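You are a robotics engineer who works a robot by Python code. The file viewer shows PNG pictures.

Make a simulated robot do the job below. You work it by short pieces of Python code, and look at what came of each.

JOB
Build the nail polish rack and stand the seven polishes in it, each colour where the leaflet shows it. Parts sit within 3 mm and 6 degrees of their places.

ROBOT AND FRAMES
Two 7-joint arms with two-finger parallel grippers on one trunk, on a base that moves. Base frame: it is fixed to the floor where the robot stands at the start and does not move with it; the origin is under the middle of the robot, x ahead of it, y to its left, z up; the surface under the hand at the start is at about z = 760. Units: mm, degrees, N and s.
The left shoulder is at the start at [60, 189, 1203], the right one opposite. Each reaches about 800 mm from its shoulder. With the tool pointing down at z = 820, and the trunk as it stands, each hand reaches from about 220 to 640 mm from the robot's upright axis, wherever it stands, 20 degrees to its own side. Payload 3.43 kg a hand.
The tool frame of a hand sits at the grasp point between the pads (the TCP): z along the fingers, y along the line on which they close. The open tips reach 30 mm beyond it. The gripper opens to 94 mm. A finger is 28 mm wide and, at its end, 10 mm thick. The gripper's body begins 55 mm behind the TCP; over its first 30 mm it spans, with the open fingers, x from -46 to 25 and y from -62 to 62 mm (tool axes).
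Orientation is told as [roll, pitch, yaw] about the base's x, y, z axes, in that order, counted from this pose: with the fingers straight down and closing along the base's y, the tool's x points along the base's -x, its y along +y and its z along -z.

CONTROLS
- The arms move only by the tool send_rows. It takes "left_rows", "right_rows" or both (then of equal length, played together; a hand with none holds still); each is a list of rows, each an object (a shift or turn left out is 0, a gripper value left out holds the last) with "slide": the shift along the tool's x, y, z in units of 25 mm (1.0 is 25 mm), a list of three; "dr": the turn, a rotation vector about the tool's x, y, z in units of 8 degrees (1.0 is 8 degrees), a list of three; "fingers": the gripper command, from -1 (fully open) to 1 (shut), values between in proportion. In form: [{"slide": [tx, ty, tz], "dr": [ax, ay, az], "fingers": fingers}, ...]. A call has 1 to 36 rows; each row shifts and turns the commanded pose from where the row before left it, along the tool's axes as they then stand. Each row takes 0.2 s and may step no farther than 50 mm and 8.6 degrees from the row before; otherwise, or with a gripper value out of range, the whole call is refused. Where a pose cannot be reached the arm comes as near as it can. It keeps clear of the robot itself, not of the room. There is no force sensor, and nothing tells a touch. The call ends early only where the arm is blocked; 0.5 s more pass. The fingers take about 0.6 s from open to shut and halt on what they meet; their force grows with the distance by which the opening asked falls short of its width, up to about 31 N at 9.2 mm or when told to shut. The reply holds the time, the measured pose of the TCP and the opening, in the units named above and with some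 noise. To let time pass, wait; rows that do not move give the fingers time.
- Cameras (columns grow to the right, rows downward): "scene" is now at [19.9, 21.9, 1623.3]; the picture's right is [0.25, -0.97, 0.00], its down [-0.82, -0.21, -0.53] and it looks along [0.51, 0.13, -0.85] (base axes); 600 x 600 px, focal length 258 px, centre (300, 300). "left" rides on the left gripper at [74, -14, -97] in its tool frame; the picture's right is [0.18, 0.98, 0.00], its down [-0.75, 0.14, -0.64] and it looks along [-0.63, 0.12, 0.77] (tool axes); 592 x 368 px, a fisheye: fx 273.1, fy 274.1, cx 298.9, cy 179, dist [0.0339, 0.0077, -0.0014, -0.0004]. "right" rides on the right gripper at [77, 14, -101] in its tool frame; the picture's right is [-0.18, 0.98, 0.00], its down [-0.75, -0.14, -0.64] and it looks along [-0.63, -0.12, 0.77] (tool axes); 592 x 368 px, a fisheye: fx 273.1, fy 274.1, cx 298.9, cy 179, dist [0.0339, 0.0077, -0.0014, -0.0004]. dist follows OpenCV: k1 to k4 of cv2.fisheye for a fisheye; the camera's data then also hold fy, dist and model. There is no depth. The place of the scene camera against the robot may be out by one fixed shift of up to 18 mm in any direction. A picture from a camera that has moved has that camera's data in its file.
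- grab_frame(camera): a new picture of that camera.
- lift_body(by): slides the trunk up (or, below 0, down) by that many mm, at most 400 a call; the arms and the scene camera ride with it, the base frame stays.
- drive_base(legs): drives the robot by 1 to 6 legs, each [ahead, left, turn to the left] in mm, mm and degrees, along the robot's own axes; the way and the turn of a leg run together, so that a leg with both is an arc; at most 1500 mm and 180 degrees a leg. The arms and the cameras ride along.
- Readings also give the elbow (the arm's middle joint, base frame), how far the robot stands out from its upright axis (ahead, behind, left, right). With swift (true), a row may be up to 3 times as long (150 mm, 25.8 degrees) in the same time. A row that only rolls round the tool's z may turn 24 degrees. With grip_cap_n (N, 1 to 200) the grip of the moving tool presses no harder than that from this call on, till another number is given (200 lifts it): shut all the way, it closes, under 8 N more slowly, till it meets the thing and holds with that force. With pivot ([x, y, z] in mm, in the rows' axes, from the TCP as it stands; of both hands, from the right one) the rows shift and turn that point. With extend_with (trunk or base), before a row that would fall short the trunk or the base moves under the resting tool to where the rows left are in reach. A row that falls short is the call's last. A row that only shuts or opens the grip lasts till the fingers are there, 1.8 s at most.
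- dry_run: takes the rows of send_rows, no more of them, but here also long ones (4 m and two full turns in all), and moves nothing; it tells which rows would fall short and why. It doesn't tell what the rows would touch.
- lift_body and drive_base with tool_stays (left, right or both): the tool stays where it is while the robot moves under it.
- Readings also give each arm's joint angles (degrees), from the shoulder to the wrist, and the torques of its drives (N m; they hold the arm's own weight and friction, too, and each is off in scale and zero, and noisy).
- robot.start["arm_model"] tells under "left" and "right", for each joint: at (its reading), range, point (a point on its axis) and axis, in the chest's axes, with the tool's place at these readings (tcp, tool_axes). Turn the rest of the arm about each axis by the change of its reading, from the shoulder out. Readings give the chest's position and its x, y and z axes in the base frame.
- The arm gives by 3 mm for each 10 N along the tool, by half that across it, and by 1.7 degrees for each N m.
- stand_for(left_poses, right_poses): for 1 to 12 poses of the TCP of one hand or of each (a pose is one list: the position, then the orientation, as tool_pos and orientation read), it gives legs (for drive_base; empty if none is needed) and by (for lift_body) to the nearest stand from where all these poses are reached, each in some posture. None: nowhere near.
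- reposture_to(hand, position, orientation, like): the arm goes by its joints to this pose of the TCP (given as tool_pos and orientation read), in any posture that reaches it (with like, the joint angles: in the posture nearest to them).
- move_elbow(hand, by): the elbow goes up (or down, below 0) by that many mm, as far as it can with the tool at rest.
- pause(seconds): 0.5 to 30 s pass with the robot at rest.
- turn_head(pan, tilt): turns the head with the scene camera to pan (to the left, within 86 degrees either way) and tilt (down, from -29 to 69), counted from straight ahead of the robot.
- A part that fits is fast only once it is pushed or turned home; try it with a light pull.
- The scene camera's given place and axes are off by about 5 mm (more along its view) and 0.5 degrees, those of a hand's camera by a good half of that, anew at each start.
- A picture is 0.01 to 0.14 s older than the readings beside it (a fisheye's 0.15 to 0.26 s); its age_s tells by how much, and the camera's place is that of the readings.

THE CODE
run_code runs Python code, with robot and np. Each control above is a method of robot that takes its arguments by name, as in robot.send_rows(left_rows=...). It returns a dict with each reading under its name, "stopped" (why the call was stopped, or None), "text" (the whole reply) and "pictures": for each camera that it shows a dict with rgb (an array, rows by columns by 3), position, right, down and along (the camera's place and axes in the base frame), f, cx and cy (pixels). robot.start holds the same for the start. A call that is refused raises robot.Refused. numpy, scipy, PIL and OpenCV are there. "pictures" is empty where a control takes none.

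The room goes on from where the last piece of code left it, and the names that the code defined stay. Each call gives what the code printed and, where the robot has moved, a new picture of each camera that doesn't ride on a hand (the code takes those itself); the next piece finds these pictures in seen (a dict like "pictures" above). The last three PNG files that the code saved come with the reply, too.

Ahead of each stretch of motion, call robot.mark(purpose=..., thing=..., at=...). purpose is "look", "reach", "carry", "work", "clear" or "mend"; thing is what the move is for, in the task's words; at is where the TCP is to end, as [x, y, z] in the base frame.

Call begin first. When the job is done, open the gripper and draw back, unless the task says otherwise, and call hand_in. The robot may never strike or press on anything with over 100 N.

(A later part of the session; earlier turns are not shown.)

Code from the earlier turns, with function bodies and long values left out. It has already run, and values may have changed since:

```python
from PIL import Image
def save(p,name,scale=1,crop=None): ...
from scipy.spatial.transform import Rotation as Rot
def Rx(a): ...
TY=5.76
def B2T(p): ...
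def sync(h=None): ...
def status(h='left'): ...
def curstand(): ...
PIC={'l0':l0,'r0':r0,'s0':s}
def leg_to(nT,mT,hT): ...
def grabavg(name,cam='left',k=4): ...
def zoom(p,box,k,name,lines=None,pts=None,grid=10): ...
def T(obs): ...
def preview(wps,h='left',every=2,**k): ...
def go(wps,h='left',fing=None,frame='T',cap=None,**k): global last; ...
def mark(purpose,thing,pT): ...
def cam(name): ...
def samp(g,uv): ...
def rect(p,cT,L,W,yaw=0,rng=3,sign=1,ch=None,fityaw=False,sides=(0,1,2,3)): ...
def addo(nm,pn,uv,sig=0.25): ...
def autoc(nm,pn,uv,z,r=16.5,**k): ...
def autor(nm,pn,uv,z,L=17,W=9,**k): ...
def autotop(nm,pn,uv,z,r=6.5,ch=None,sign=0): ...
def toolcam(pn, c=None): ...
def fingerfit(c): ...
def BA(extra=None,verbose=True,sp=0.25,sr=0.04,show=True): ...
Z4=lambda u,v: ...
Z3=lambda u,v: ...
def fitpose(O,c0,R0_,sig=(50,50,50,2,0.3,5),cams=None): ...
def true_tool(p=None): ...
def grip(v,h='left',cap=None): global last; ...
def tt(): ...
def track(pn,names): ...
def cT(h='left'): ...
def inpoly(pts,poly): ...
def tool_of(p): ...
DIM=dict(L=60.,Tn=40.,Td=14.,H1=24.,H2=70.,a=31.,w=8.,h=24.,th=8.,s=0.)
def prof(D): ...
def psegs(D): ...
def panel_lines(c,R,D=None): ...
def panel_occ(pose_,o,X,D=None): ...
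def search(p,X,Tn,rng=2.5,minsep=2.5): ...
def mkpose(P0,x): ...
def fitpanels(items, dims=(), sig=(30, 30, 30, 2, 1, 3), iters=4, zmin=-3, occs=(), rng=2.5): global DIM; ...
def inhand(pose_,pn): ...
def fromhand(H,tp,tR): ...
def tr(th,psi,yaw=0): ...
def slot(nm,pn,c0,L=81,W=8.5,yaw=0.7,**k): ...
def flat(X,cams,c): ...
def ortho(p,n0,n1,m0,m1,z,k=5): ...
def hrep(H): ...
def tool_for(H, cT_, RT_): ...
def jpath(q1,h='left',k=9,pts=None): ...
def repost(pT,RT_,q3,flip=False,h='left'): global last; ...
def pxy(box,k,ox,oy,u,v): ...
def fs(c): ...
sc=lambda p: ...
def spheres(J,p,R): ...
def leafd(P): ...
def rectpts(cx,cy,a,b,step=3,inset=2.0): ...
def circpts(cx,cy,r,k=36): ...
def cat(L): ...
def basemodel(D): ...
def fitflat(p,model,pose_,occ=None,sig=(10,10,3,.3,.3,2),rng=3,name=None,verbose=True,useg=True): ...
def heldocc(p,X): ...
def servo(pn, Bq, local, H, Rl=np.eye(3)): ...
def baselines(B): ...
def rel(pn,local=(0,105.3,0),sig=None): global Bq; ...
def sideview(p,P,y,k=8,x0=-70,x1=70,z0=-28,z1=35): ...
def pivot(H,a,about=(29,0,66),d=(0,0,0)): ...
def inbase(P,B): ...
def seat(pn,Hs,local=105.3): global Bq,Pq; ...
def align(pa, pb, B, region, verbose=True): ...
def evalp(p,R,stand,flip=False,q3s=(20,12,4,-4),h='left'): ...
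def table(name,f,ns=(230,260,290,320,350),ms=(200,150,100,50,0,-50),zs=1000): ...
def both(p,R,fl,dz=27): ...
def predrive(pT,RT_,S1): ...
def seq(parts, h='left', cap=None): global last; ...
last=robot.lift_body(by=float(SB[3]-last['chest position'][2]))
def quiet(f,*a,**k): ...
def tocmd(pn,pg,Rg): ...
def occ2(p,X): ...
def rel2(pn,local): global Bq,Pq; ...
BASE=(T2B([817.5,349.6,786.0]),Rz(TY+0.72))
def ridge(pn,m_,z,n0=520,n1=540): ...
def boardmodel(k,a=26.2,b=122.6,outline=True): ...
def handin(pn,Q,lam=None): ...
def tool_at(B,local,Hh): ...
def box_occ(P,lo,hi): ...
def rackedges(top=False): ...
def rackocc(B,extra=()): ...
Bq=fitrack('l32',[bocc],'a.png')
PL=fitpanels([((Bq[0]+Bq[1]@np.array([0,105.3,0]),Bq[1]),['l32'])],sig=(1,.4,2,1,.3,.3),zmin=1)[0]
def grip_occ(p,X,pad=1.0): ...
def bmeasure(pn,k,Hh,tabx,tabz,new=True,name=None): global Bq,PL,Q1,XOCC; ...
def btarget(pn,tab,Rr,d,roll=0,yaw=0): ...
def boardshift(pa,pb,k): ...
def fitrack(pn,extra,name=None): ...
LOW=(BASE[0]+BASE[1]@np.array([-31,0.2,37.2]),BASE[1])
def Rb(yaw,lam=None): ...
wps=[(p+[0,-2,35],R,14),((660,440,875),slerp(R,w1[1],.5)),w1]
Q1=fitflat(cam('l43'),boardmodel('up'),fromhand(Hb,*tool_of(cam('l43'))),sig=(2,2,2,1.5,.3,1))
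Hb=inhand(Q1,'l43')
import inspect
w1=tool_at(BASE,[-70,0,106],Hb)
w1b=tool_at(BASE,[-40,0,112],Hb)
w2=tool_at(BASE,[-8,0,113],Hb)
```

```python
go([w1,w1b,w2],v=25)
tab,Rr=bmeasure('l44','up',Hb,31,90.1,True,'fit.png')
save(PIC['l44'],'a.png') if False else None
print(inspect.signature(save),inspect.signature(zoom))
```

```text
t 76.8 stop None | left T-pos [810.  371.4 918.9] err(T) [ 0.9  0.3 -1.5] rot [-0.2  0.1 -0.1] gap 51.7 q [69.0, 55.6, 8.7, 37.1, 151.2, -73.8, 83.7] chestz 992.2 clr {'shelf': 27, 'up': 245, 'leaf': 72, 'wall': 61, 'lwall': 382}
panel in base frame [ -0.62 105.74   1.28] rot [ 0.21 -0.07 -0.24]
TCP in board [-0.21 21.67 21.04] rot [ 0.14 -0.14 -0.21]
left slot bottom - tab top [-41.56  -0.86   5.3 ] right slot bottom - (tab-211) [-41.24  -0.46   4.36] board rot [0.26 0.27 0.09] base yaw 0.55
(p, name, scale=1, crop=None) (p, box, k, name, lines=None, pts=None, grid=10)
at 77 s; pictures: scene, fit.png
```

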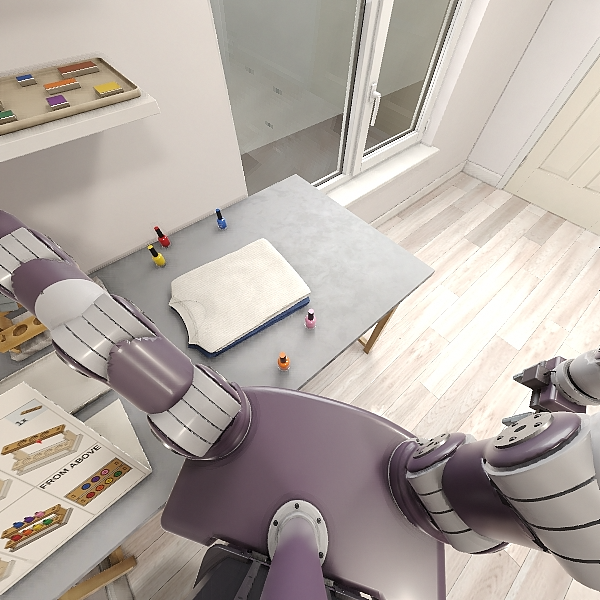

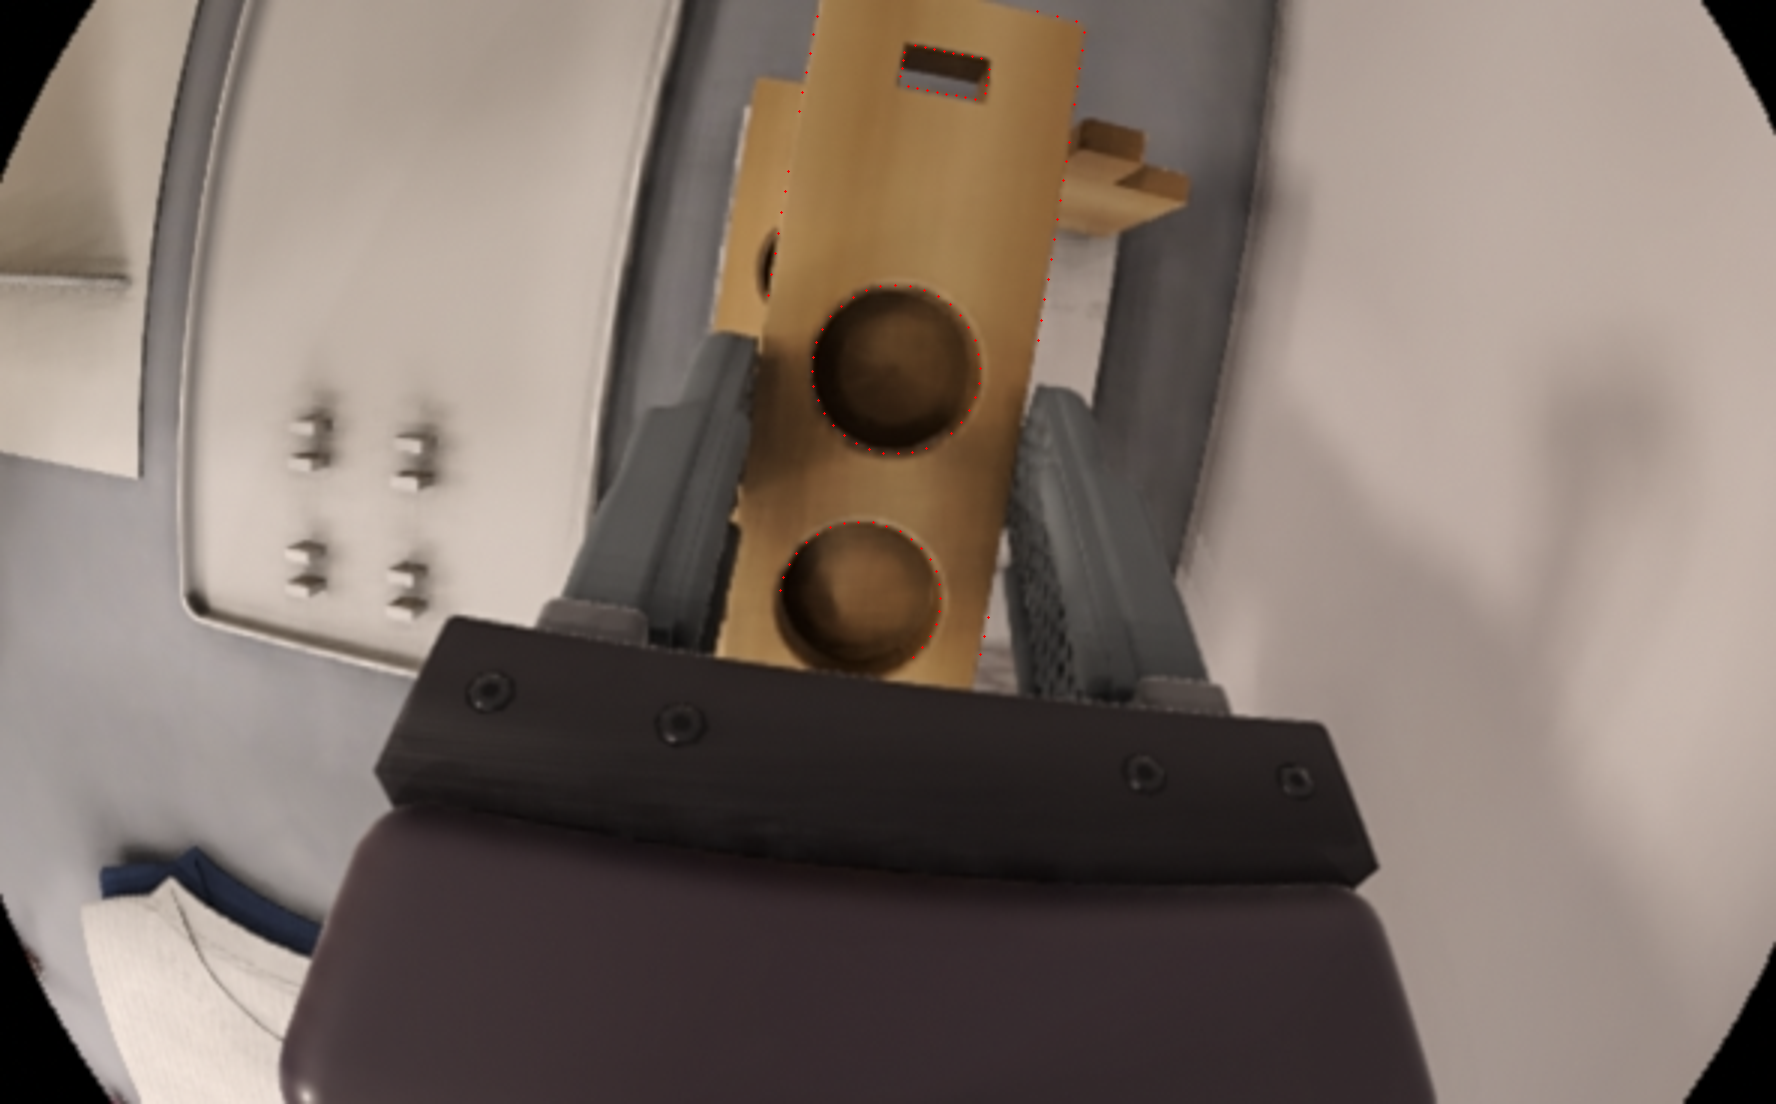

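```python
x,y,h=last['robot x, y, heading'];a=B2T([x,y,0]);print(a,h-TY)
leg=leg_to(a[0]+42,a[1]+1,h-TY);print(leg)
last=robot.drive_base(legs=[leg]);print(last['text'][:300]);sync();status()
tab_old,Rr_old=tab.copy(),Rr.copy()
tab,Rr=bmeasure('l45','up',Hb,31,90.1,True,'fit.png')
```

```text
[73.26451212 80.65426997  0.        ] -55.16
[23.17329077597815, 35.04281088343179, 0.0]
t: 78.1
left_tool_pos: [808.8, 455.2, 918.4]
left_orientation: [-0.1, 28.3, -83.8]
left_finger_gap: 51.7
left_joint angles: [69.0, 55.5, 8.8, 37.2, 151.2, -73.6, 83.7]
left_joint torques: [1.01, -20.36, -14.47, -6.21, -0.91, 0.23, 0.18]
left_elbow: [561.6, 263.9, 1119.2]
right_tool_pos: [-18.5, -343
t 78.1 stop None | left T-pos [850.4 371.7 918.4] err(T) [0. 0. 0.] rot [0. 0. 0.] gap 51.7 q [69.0, 55.5, 8.8, 37.2, 151.2, -73.6, 83.7] chestz 991.8 clr {'shelf': 20, 'up': 246, 'leaf': 76, 'wall': 17, 'lwall': 382}
panel in base frame [  0.41 105.94   1.1 ] rot [-0.35  0.02 -0.27]
TCP in board [-0.18 21.47 20.89] rot [ 0.6  -0.09 -0.24]
left slot bottom - tab top [ 2.27 -1.46  4.15] right slot bottom - (tab-211) [ 1.95 -1.06  4.97] board rot [-0.22  0.24 -0.09] base yaw 0.72
at 78 s; pictures: scene, fit.png
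```

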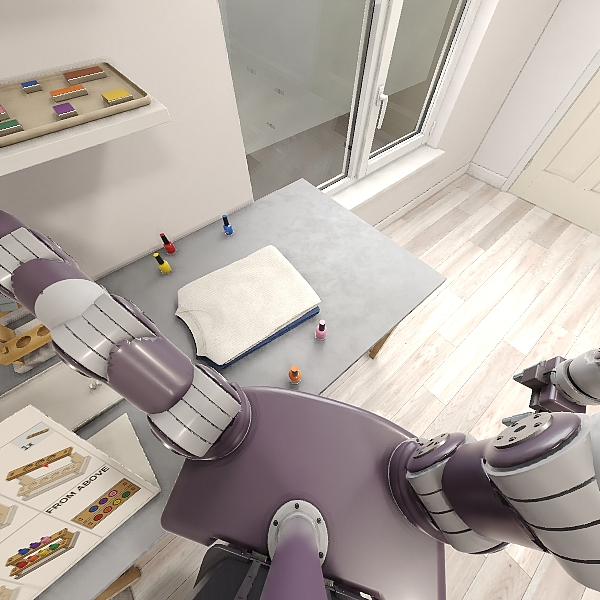

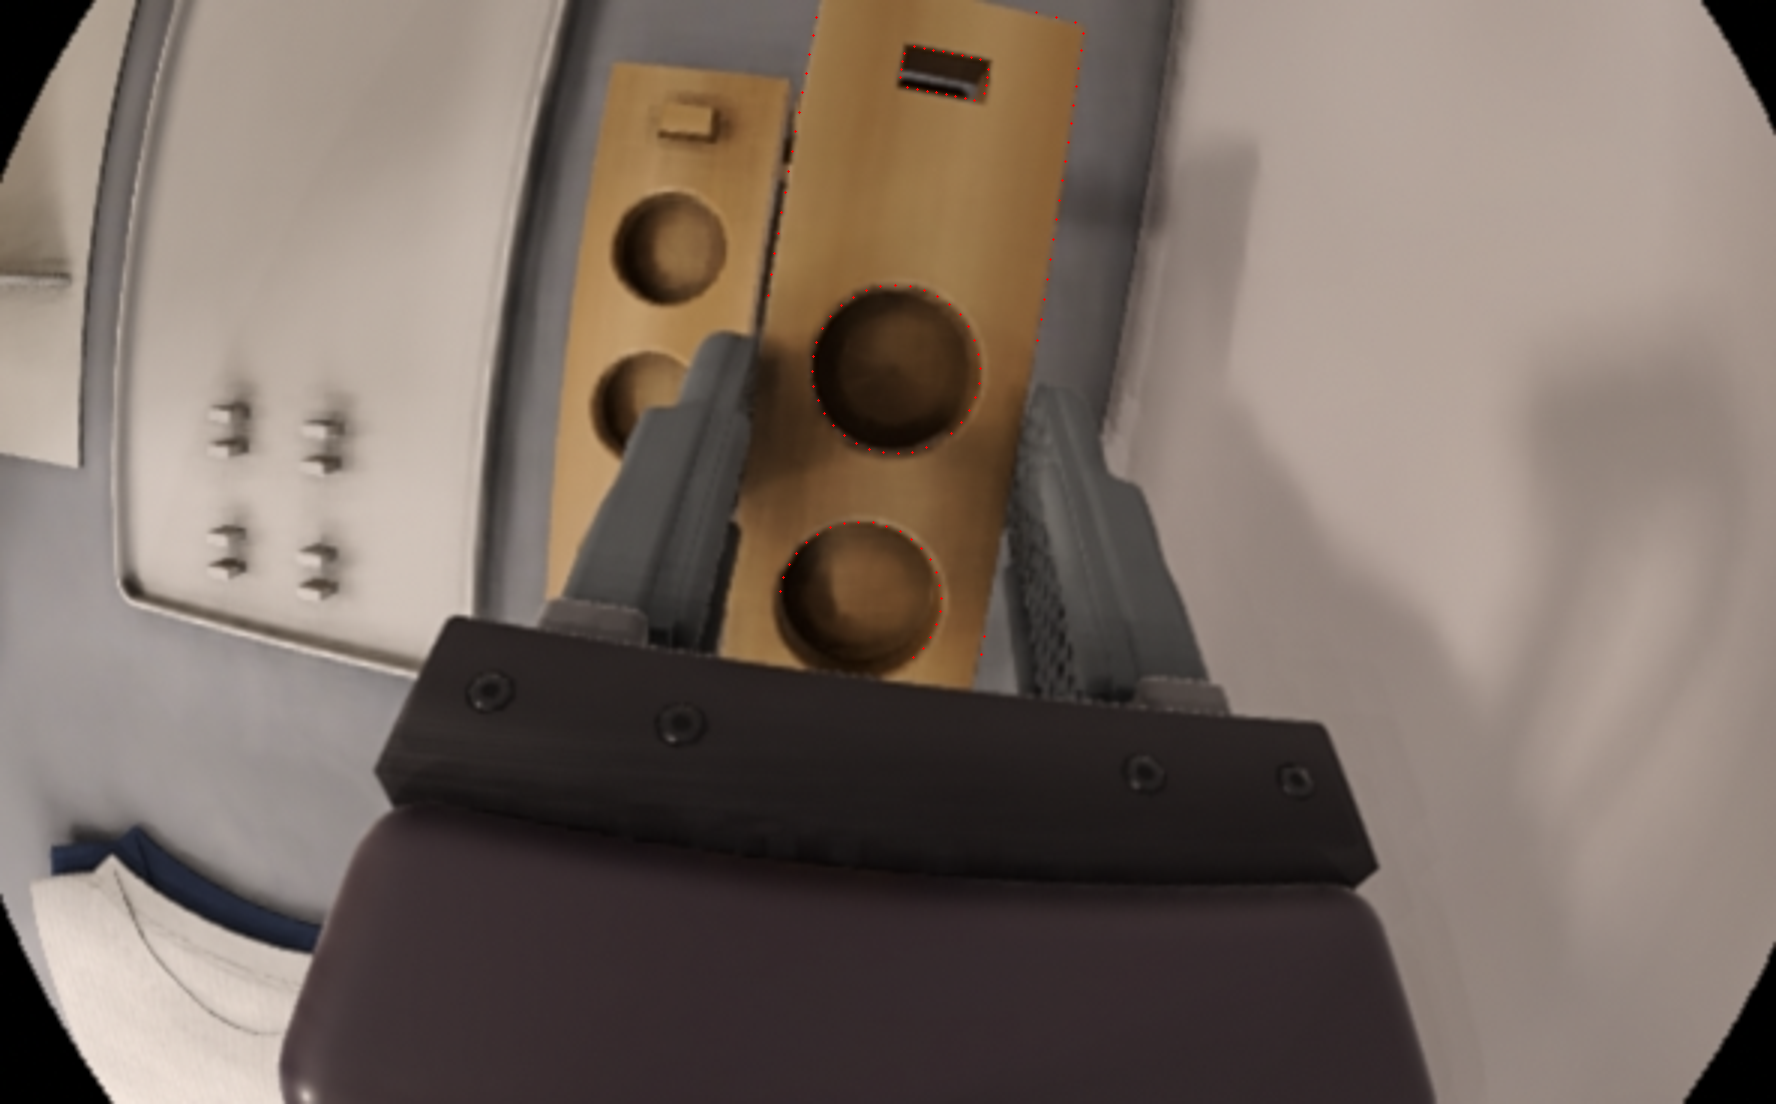

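```python
XOCC=[box_occ(Q1,[-27.5,-124,-16.5],[27.5,124,.5])]
Lq=fitflat(cam('l45'),boardmodel('lo'),LOW,sig=(3,3,2,.4,.3,1),verbose=False,name='fit.png');XOCC=[]
print('LOW',B2T(LOW[0]),'now',B2T(Lq[0]),np.degrees(Rot.from_matrix(Rr.T@Lq[1]).as_rotvec()).round(2))
print('upper - lower', ((Q1[0]-Lq[0])@Lq[1]).round(2),np.degrees(Rot.from_matrix(Lq[1].T@Q1[1]).as_rotvec()).round(2))
print('lower in Bq',((Lq[0]-Bq[0])@Bq[1]).round(2),'LOW in BASE',((LOW[0]-BASE[0])@BASE[1]).round(2),np.degrees(Rot.from_matrix(BASE[1].T@LOW[1]).as_rotvec()).round(2))
```

```text
LOW [786.49993442 349.41043697 823.2       ] now [788.35093785 351.30932658 822.58719887] [-0.39  0.09 -0.26]
upper - lower [62.64 -2.66 74.84] [0.17 0.14 0.17]
lower in Bq [-29.13   2.08  36.59] LOW in BASE [-31.    0.2  37.2] [0. 0. 0.]
at 78 s; pictures: fit.png
```

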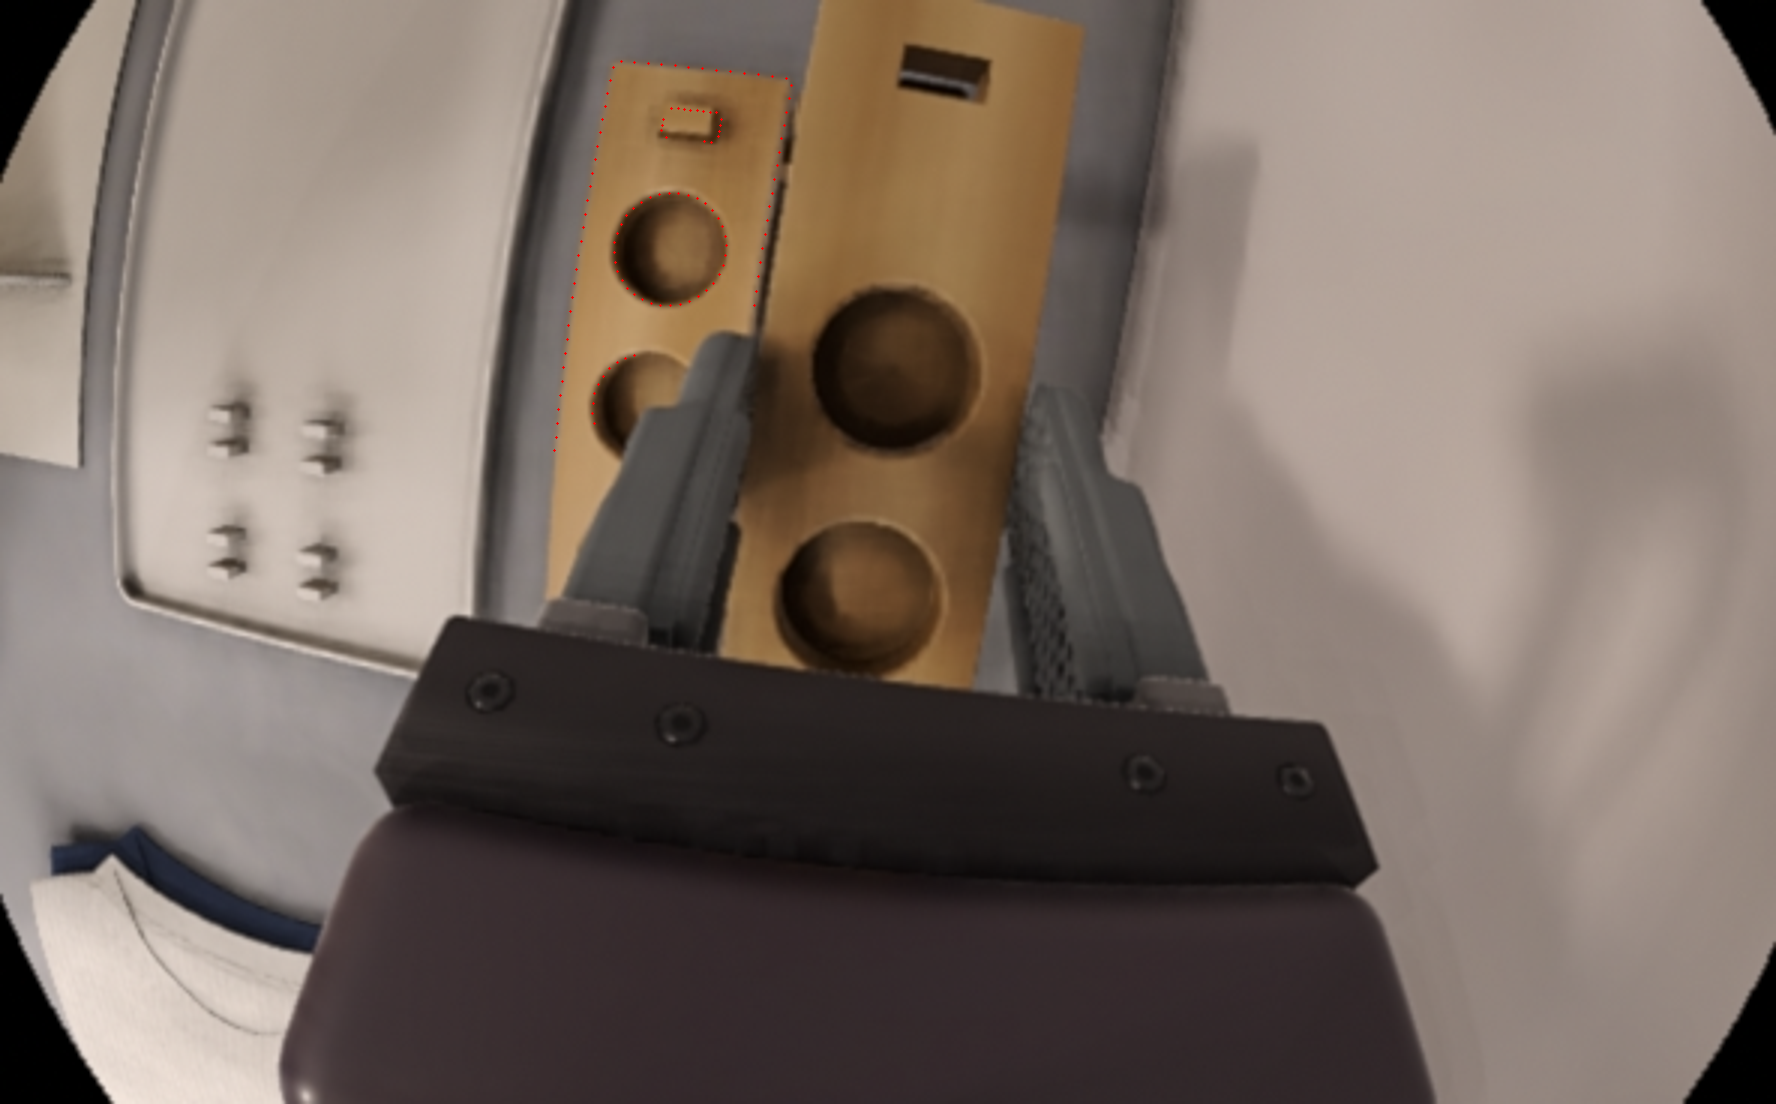

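```python
print(DIM)
def tabl(Lq,dx=62,dz=52.8,y=105.3,a=7.5,b=3.6):
    P=np.array([[dx-a,y-b,dz],[dx+a,y-b,dz],[dx+a,y+b,dz],[dx-a,y+b,dz],[dx-a,y-b,dz]]);return P@Lq[1].T+Lq[0]
def slotl(Q,z,a=8.35,b=4.4,y=105.3):
    P=np.array([[-a,y-b,z],[a,y-b,z],[a,y+b,z],[-a,y+b,z],[-a,y-b,z]]);return P@Q[1].T+Q[0]
A=cam('l45');A=dict(A);A['rgb']=np.clip((A['rgb']/255.)**0.6*255,0,255).astype(np.uint8)
im1=zoom(A,(290,5,345,50),16,None,lines=[(tabl(Lq),(0,255,0)),(slotl(Q1,0),(255,0,0)),(slotl(Q1,-15.6),(0,128,255))])
im2=zoom(A,(290,5,345,50),16,None)
im3=zoom(A,(205,20,260,65),16,None,lines=[(tabl(Lq,0,7),(0,255,0)),(slotl(Lq,0),(255,0,0))])
W=Image.new('RGB',(880*2,720*2));W.paste(im1,(0,0));W.paste(im2,(880,0));W.paste(im3,(0,720));W.save('a.png')
```

```text
{'L': np.float64(59.94329014792487), 'Tn': 40.0, 'Td': 14.0, 'H1': np.float64(21.878165687509437), 'H2': np.float64(67.68820141306948), 'a': np.float64(30.990305872816162), 'w': np.float64(7.885869191183101), 'h': np.float64(22.433629180353858), 'th': np.float64(7.5273303252026516), 's': np.float64(0.3534154677765054)}
at 78 s; pictures: a.png
```

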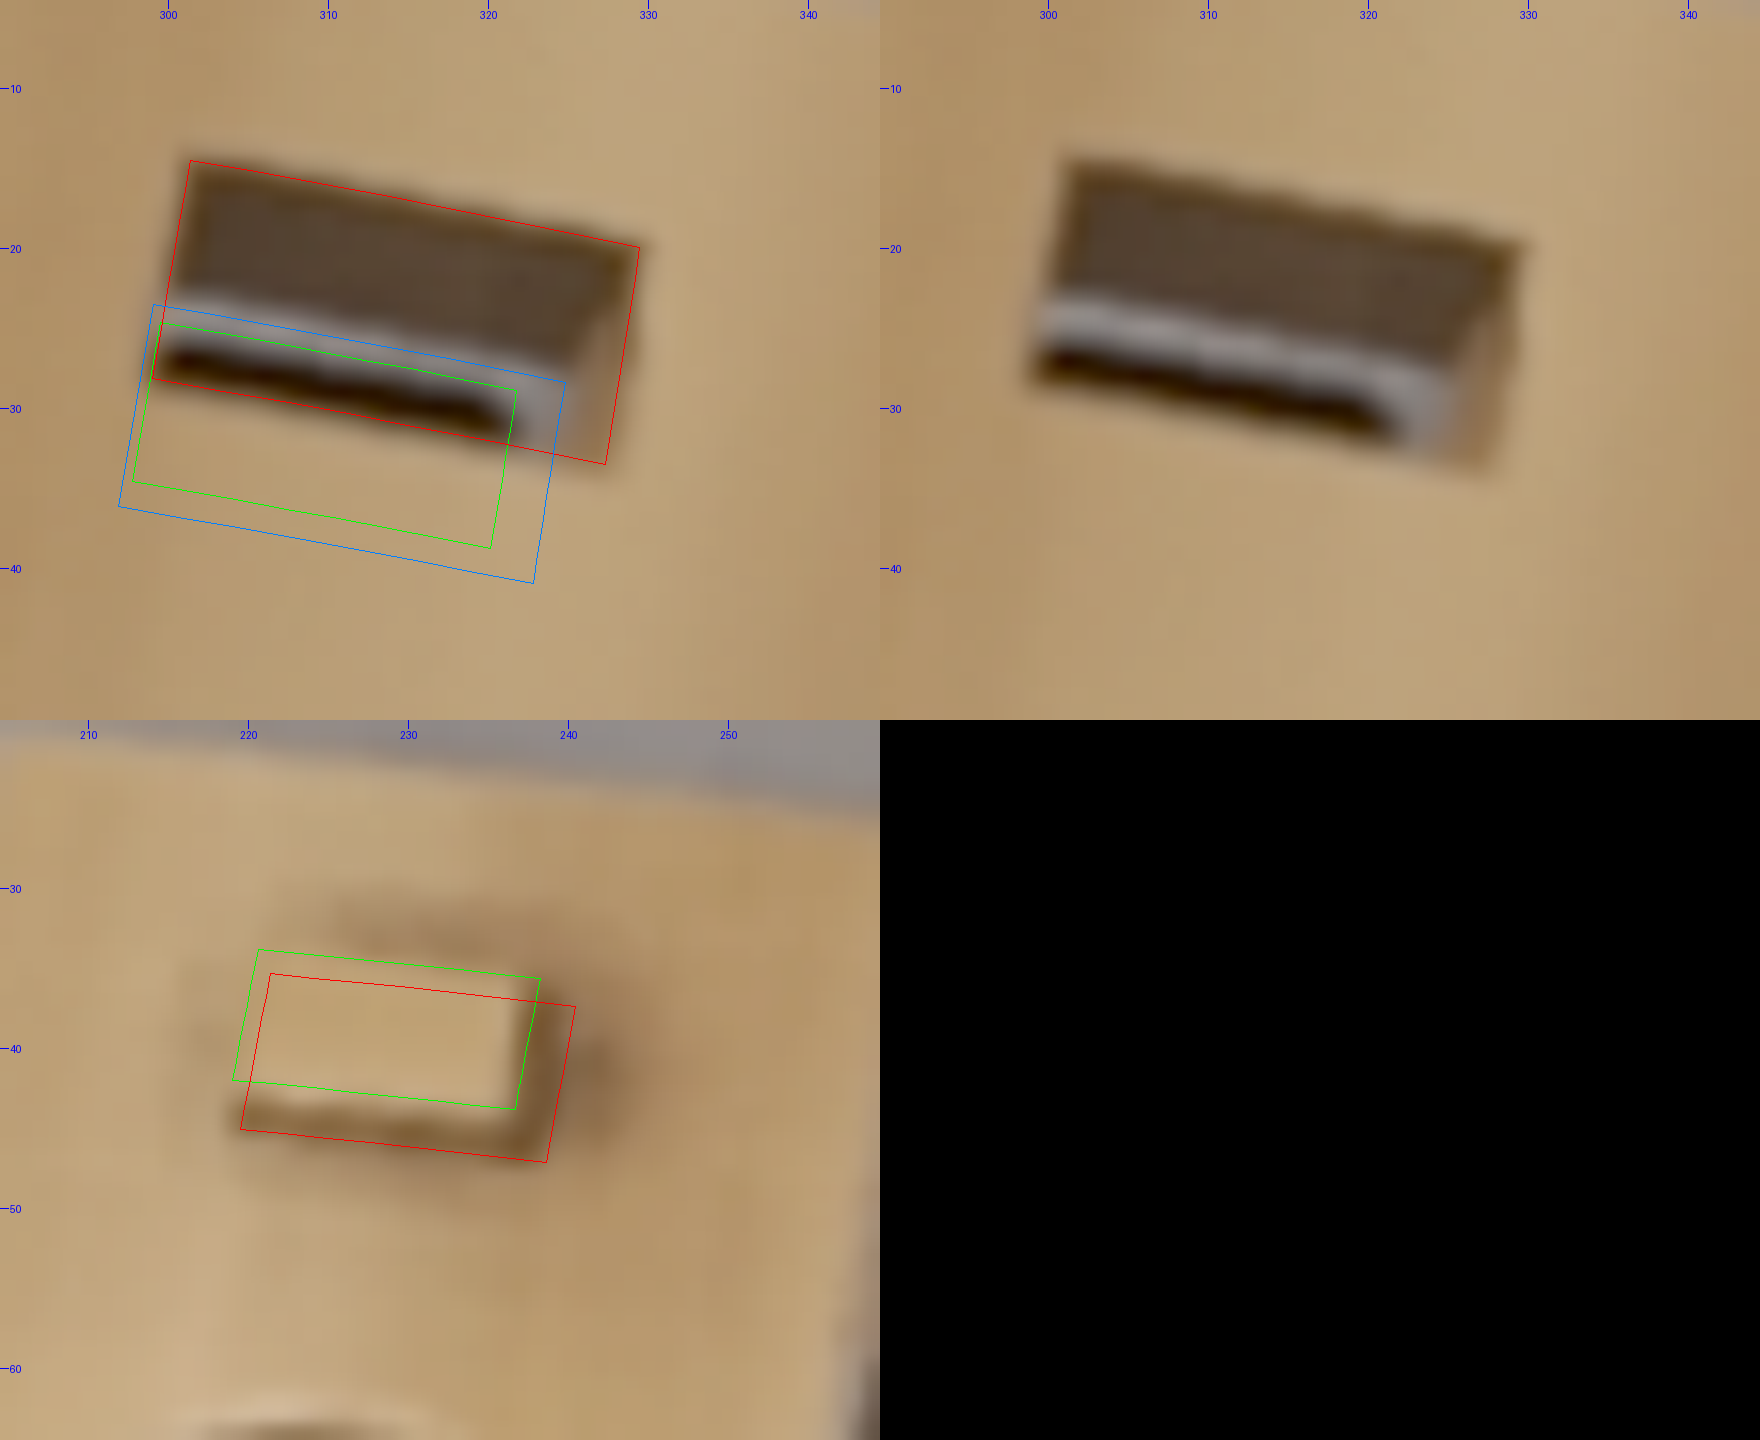

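```python
def umeasure(pn,new=True):
    global Q1,Lq,XOCC,tab,Rr
    if new: grabavg(pn)
    XOCC=[];Q1=fitflat(cam(pn),boardmodel('up'),fromhand(Hb,*tool_of(cam(pn))),sig=(2,2,2,1.5,.3,1),verbose=False)
    XOCC=[box_occ(Q1,[-27.5,-124,-16.5],[27.5,124,.5])]
    Lq=fitflat(cam(pn),boardmodel('lo'),Lq,sig=(3,3,2,.4,.3,1),verbose=False,name='fit.png');XOCC=[]
    tab=Lq[0]+Lq[1]@np.array([61.7,104.9,52.8]);Rr=Lq[1]
    sl=Q1[0]+Q1[1]@np.array([0,105.3,-15.6]);sr=Q1[0]+Q1[1]@np.array([0,-105.3,-15.6]);handin(pn,Q1)
    print('L',((sl-tab)@Rr).round(2),'R',((sr-tab)@Rr+[0,210.6,0]).round(2),'rot',np.degrees(Rot.from_matrix(Rr.T@Q1[1]).as_rotvec()).round(2),'lower',B2T(Lq[0]).round(1),np.degrees(Rot.from_matrix(BASE[1].T@Lq[1]).as_rotvec()).round(2))
    A=dict(cam(pn));A['rgb']=np.clip((A['rgb']/255.)**0.6*255,0,255).astype(np.uint8)
    im1=zoom(A,(290,5,345,50),16,None,lines=[(tabl(Lq,61.7,52.8,104.9),(0,255,0)),(slotl(Q1,0),(255,0,0)),(slotl(Q1,-15.6),(0,128,255))]);im2=zoom(A,(290,5,345,50),16,None)
    W=Image.new('RGB',(880*2,720));W.paste(im1,(0,0));W.paste(im2,(880,0));W.save('a.png')
umeasure('l45',False)
w=btarget('l45',tab,Rr,[0,0,2],roll=-0.4,yaw=0);print(w[0],cT()[0])
go([w],v=2.5)
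umeasure('l46');print(last['left_joint torques'])
```

```text
TCP in board [-0.18 21.47 20.89] rot [ 0.6  -0.09 -0.24]
L [ 0.53 -2.6   6.99] R [ 0.84 -2.6   5.38] rot [0.44 0.06 0.09] lower [788.5 351.3 822.9] [-0.66  0.18 -0.17]
[849.66835544 374.81814856 914.60133953] [850.40103513 371.72914796 918.4       ]
t 79.1 stop None | left T-pos [849.6 374.  916.4] err(T) [-0.  -0.8  1.8] rot [ 0.1 -0.   0. ] gap 51.7 q [69.5, 55.8, 8.9, 37.1, 151.9, -73.1, 83.2] chestz 992.1 clr {'shelf': 21, 'up': 247, 'leaf': 74, 'wall': 17, 'lwall': 378}
TCP in board [-0.16 21.41 20.75] rot [ 0.73 -0.11 -0.2 ]
L [ 2.32 -0.81  1.61] R [ 2.05 -0.81  1.95] rot [-0.09 -0.14 -0.08] lower [785.2 350.3 824.6] [-0.87  0.29 -0.05]
[0.92, -19.78, -14.43, -6.3, -0.84, 0.22, 0.15]
at 79 s; pictures: scene, fit.png, a.png
```

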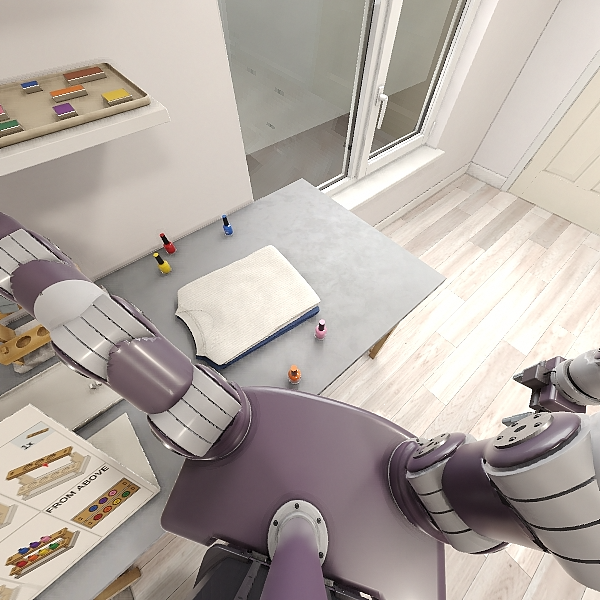

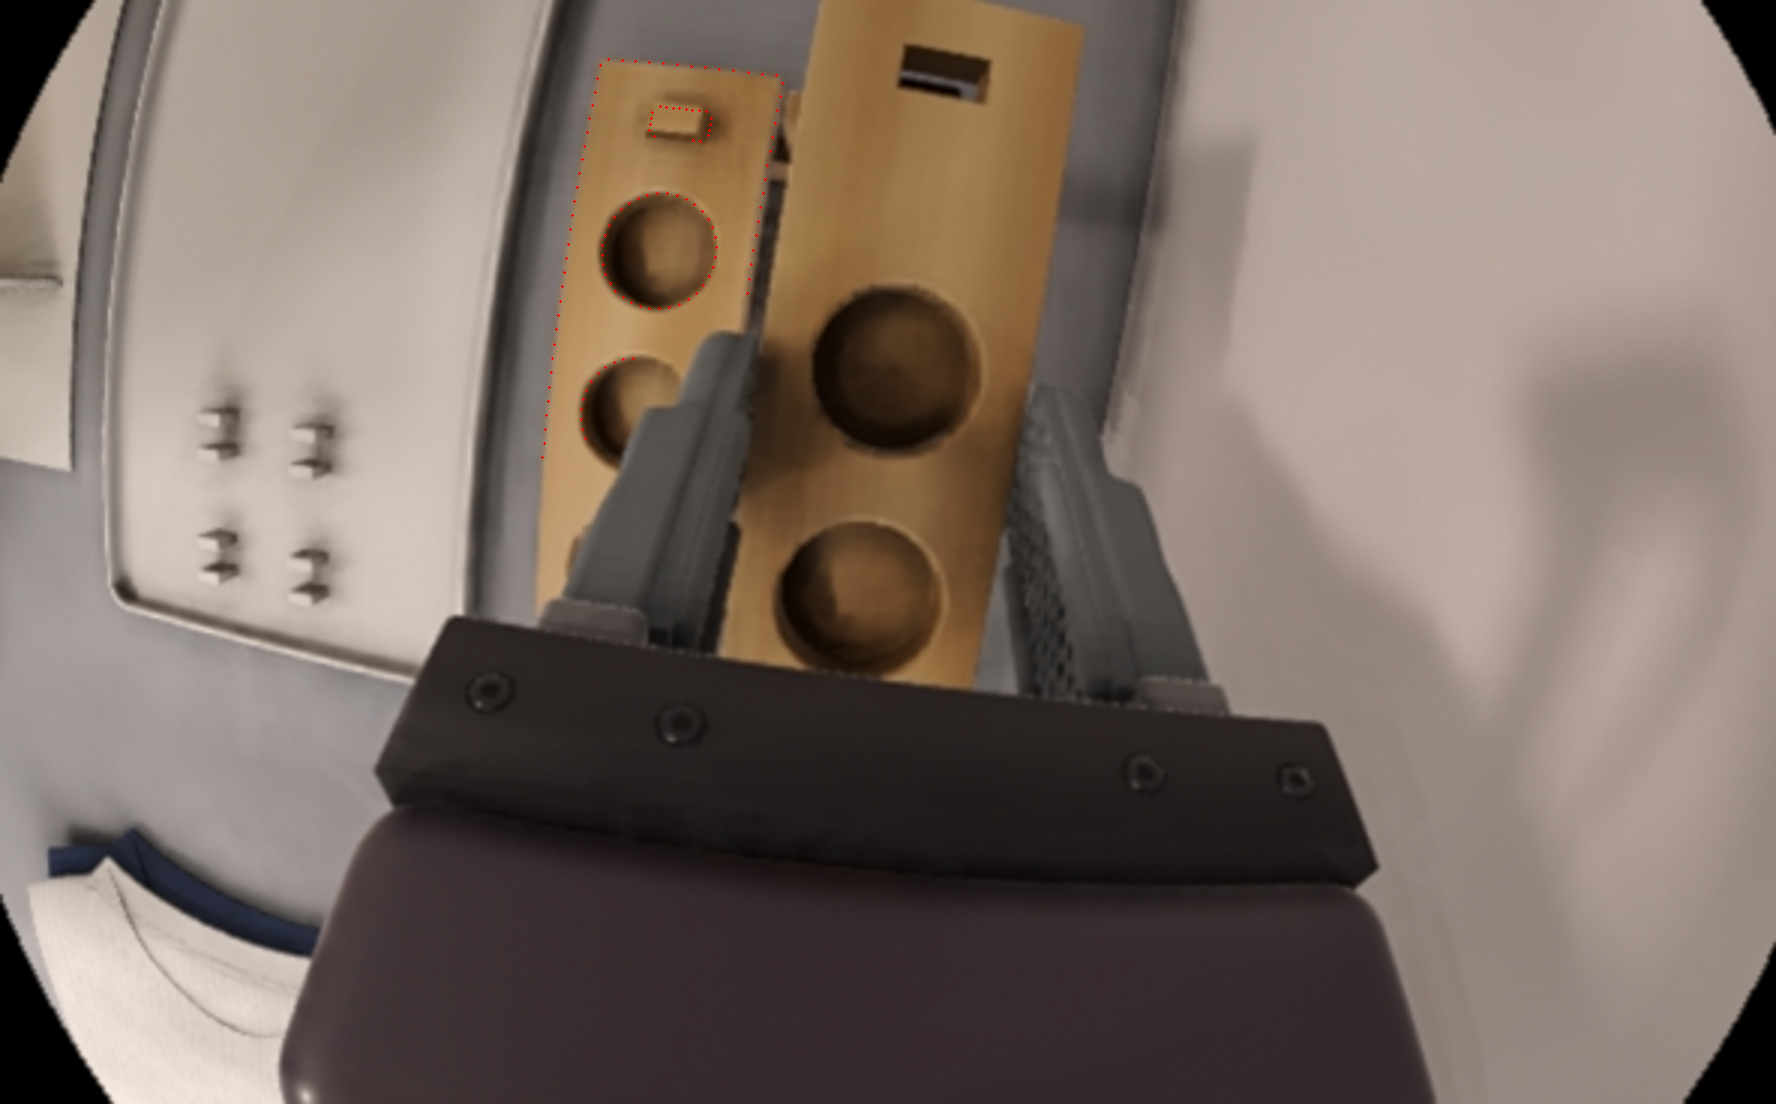

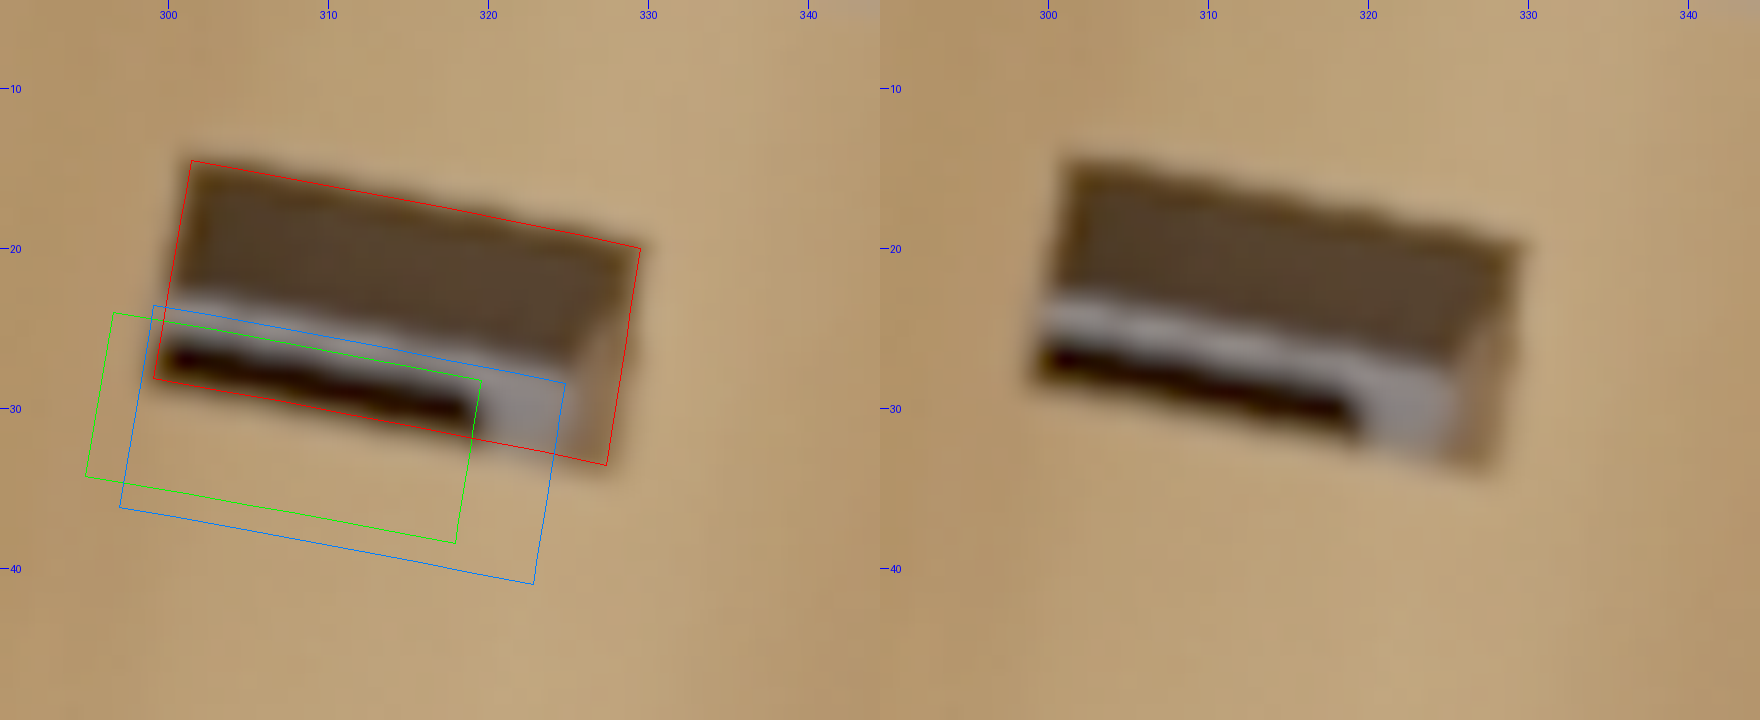

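```python
w=btarget('l46',tab,Rr,[0,-0.2,1.2],roll=-0.3,yaw=0);print(w[0],cT()[0])
go([w],v=1.5)
umeasure('l47');print(last['left_joint torques'])
```

```text
[847.53074743 375.532368   914.49200759] [849.66835544 374.81814856 914.60133953]
t 80.1 stop None | left T-pos [848.2 375.5 914.4] err(T) [ 0.6 -0.1 -0.1] rot [0.1 0.3 0.1] gap 51.7 q [69.8, 55.8, 8.8, 37.2, 152.2, -73.4, 82.7] chestz 992.1 clr {'shelf': 21, 'up': 247, 'leaf': 74, 'wall': 19, 'lwall': 375}
TCP in board [-0.22 21.55 21.05] rot [ 0.47 -0.13 -0.26]
L [-0.22  0.27 -0.02] R [-0.78  0.27 -0.31] rot [ 0.08  0.31 -0.15] lower [786.3 351.  825.6] [-1.14  0.36  0.18]
[0.71, -19.8, -14.4, -6.39, -0.91, 0.28, 0.16]
at 80 s; pictures: scene, fit.png, a.png
```

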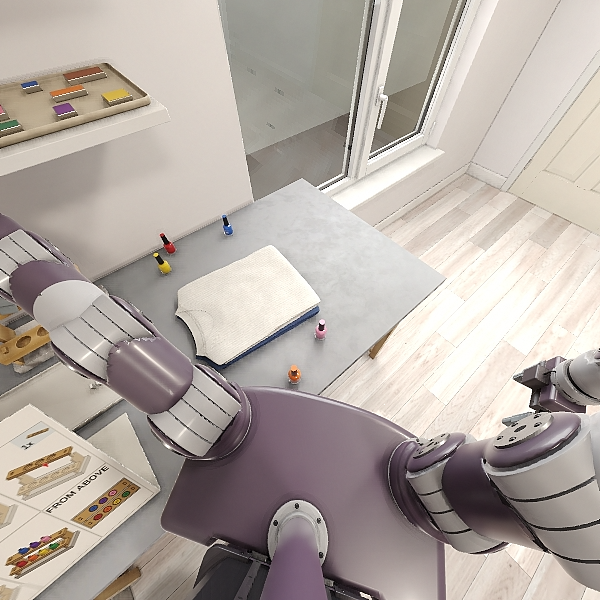

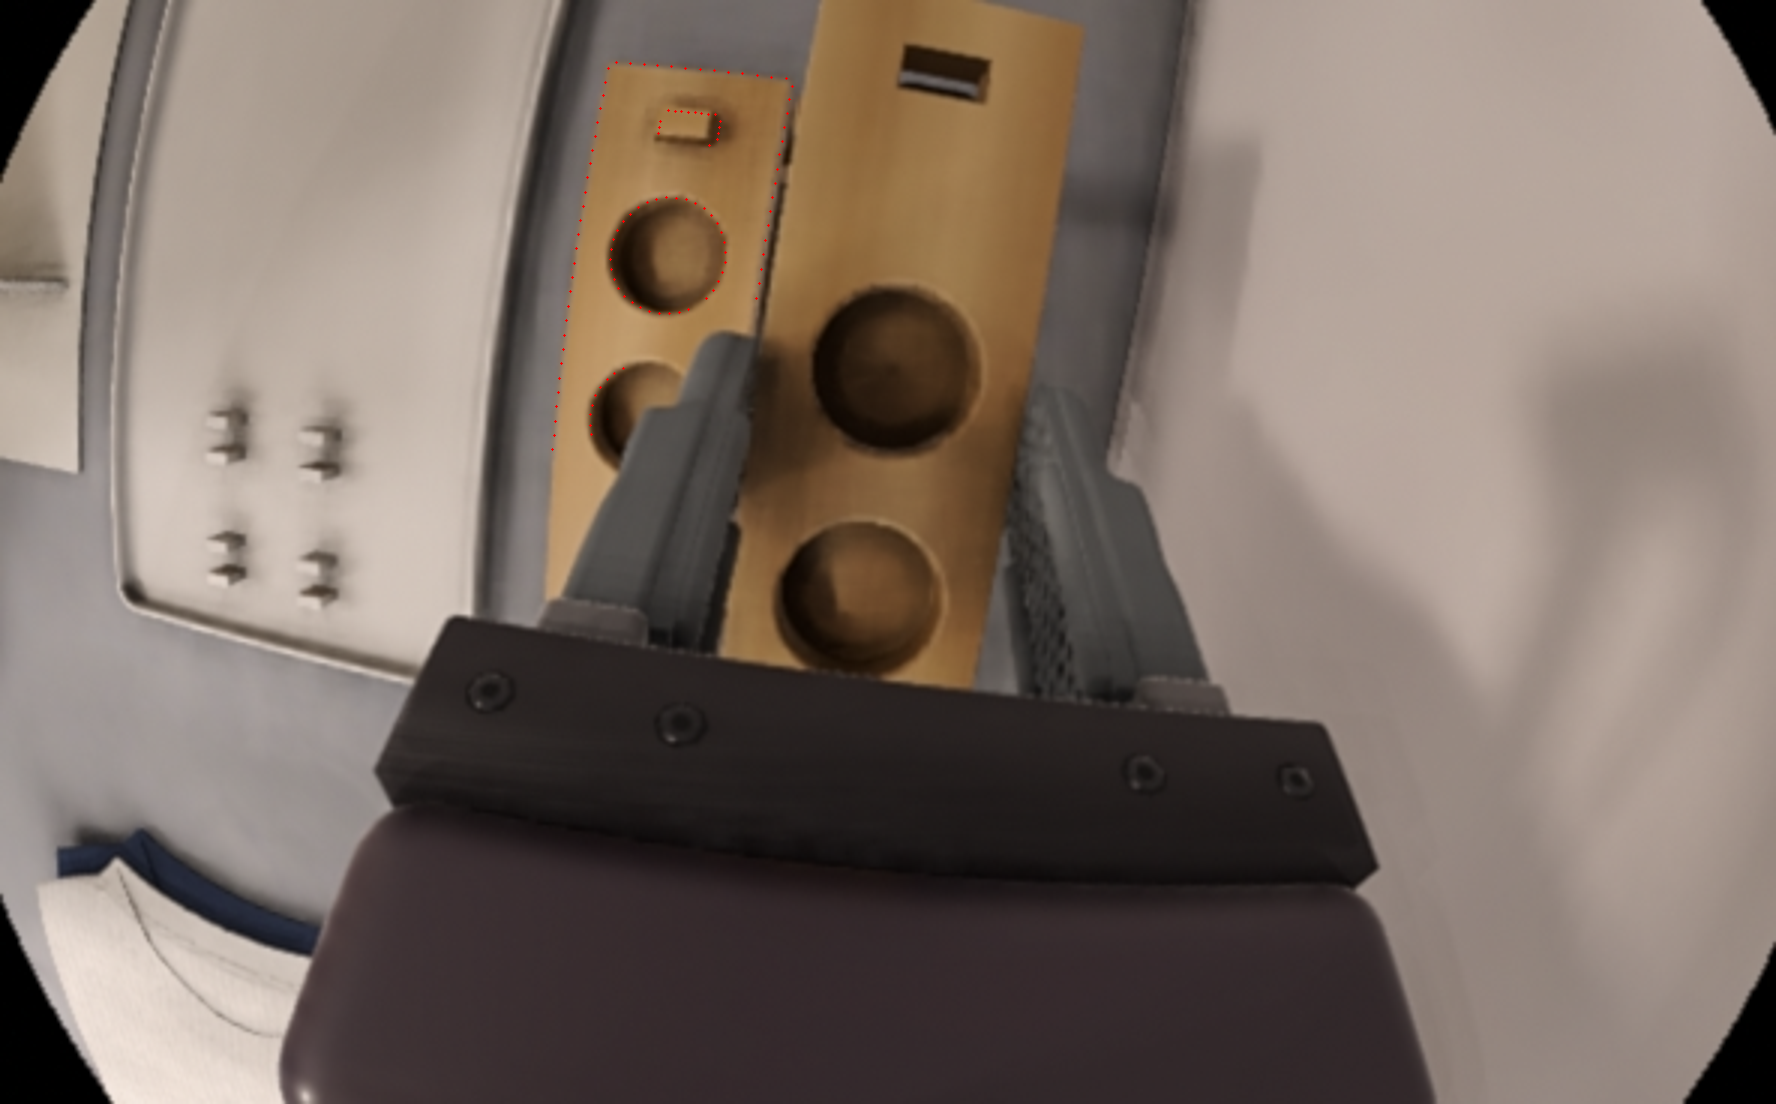

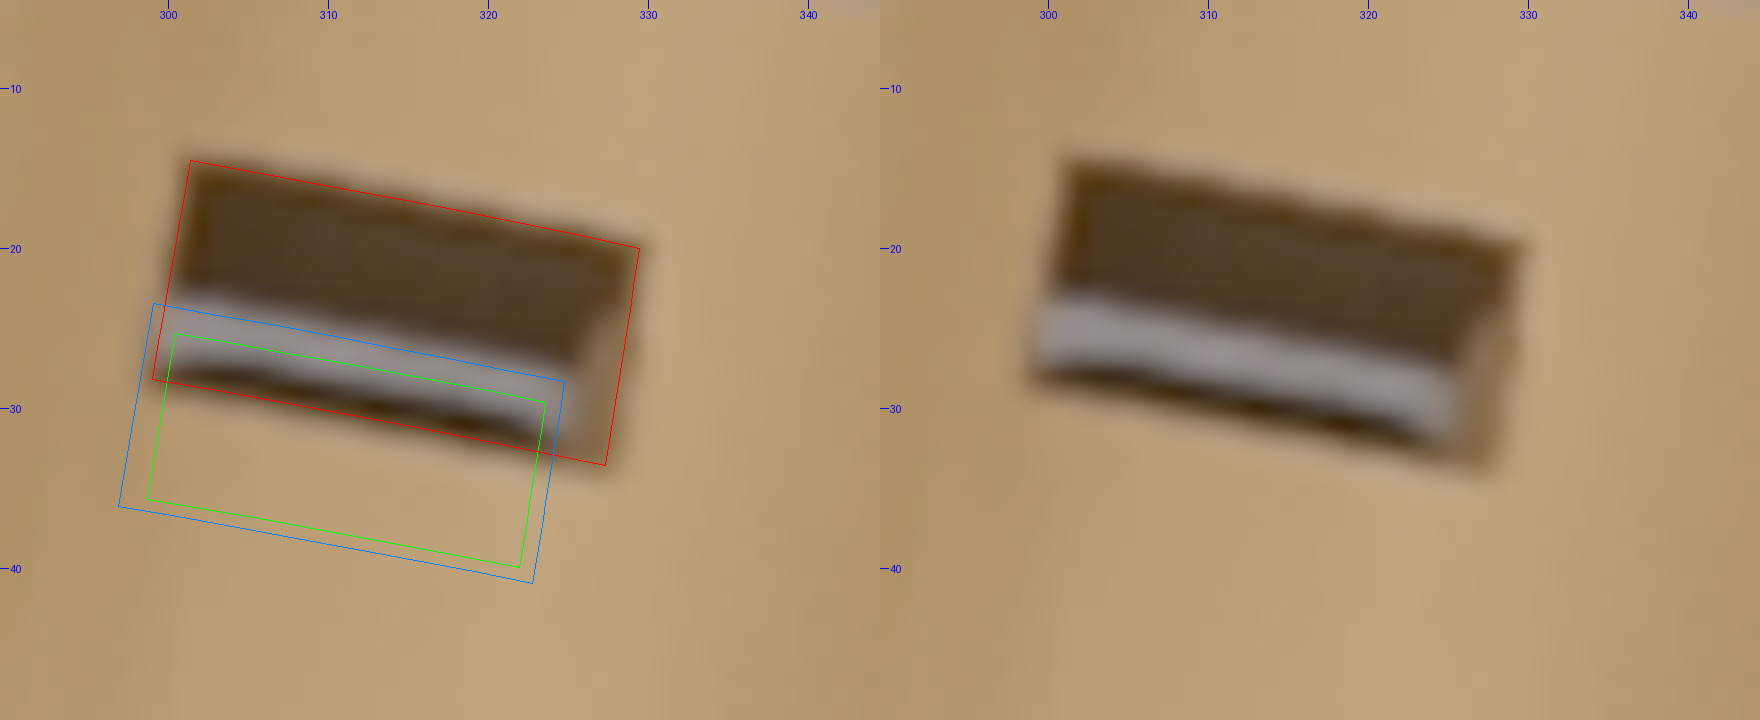

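```python
p,R=cT();go([(p+[0.2,-0.7,0],R,1.0),(p+[0.2,-0.7,-5],R,1.7)],ease=False)
Lq=(Lq[0],LOW[1]@Rx(-0.3));umeasure('l48');print(last['left_joint torques']);boardshift('l45','l48','up')
```

```text
t 81.2 stop None | left T-pos [847.1 375.  909.9] err(T) [-0.6  0.1  0.4] rot [0.1 0.3 0.2] gap 51.7 q [69.8, 55.9, 9.2, 37.4, 152.2, -72.8, 83.1] chestz 992.1 clr {'shelf': 24, 'up': 250, 'leaf': 73, 'wall': 18, 'lwall': 375}
TCP in board [-0.18 21.46 20.92] rot [ 0.62 -0.19 -0.18]
L [ 0.48  0.44 -4.15] R [-0.05  0.45 -2.33] rot [-0.49  0.6  -0.15] lower [786.3 350.7 824.1] [-0.74  0.03  0.05]
[0.9, -19.81, -14.07, -6.16, -0.97, 0.16, 0.13]
board in hand l45 -> l48 [-0.01  0.    0.06  0.02  0.61  0.01]
at 81 s; pictures: scene, fit.png, a.png
```

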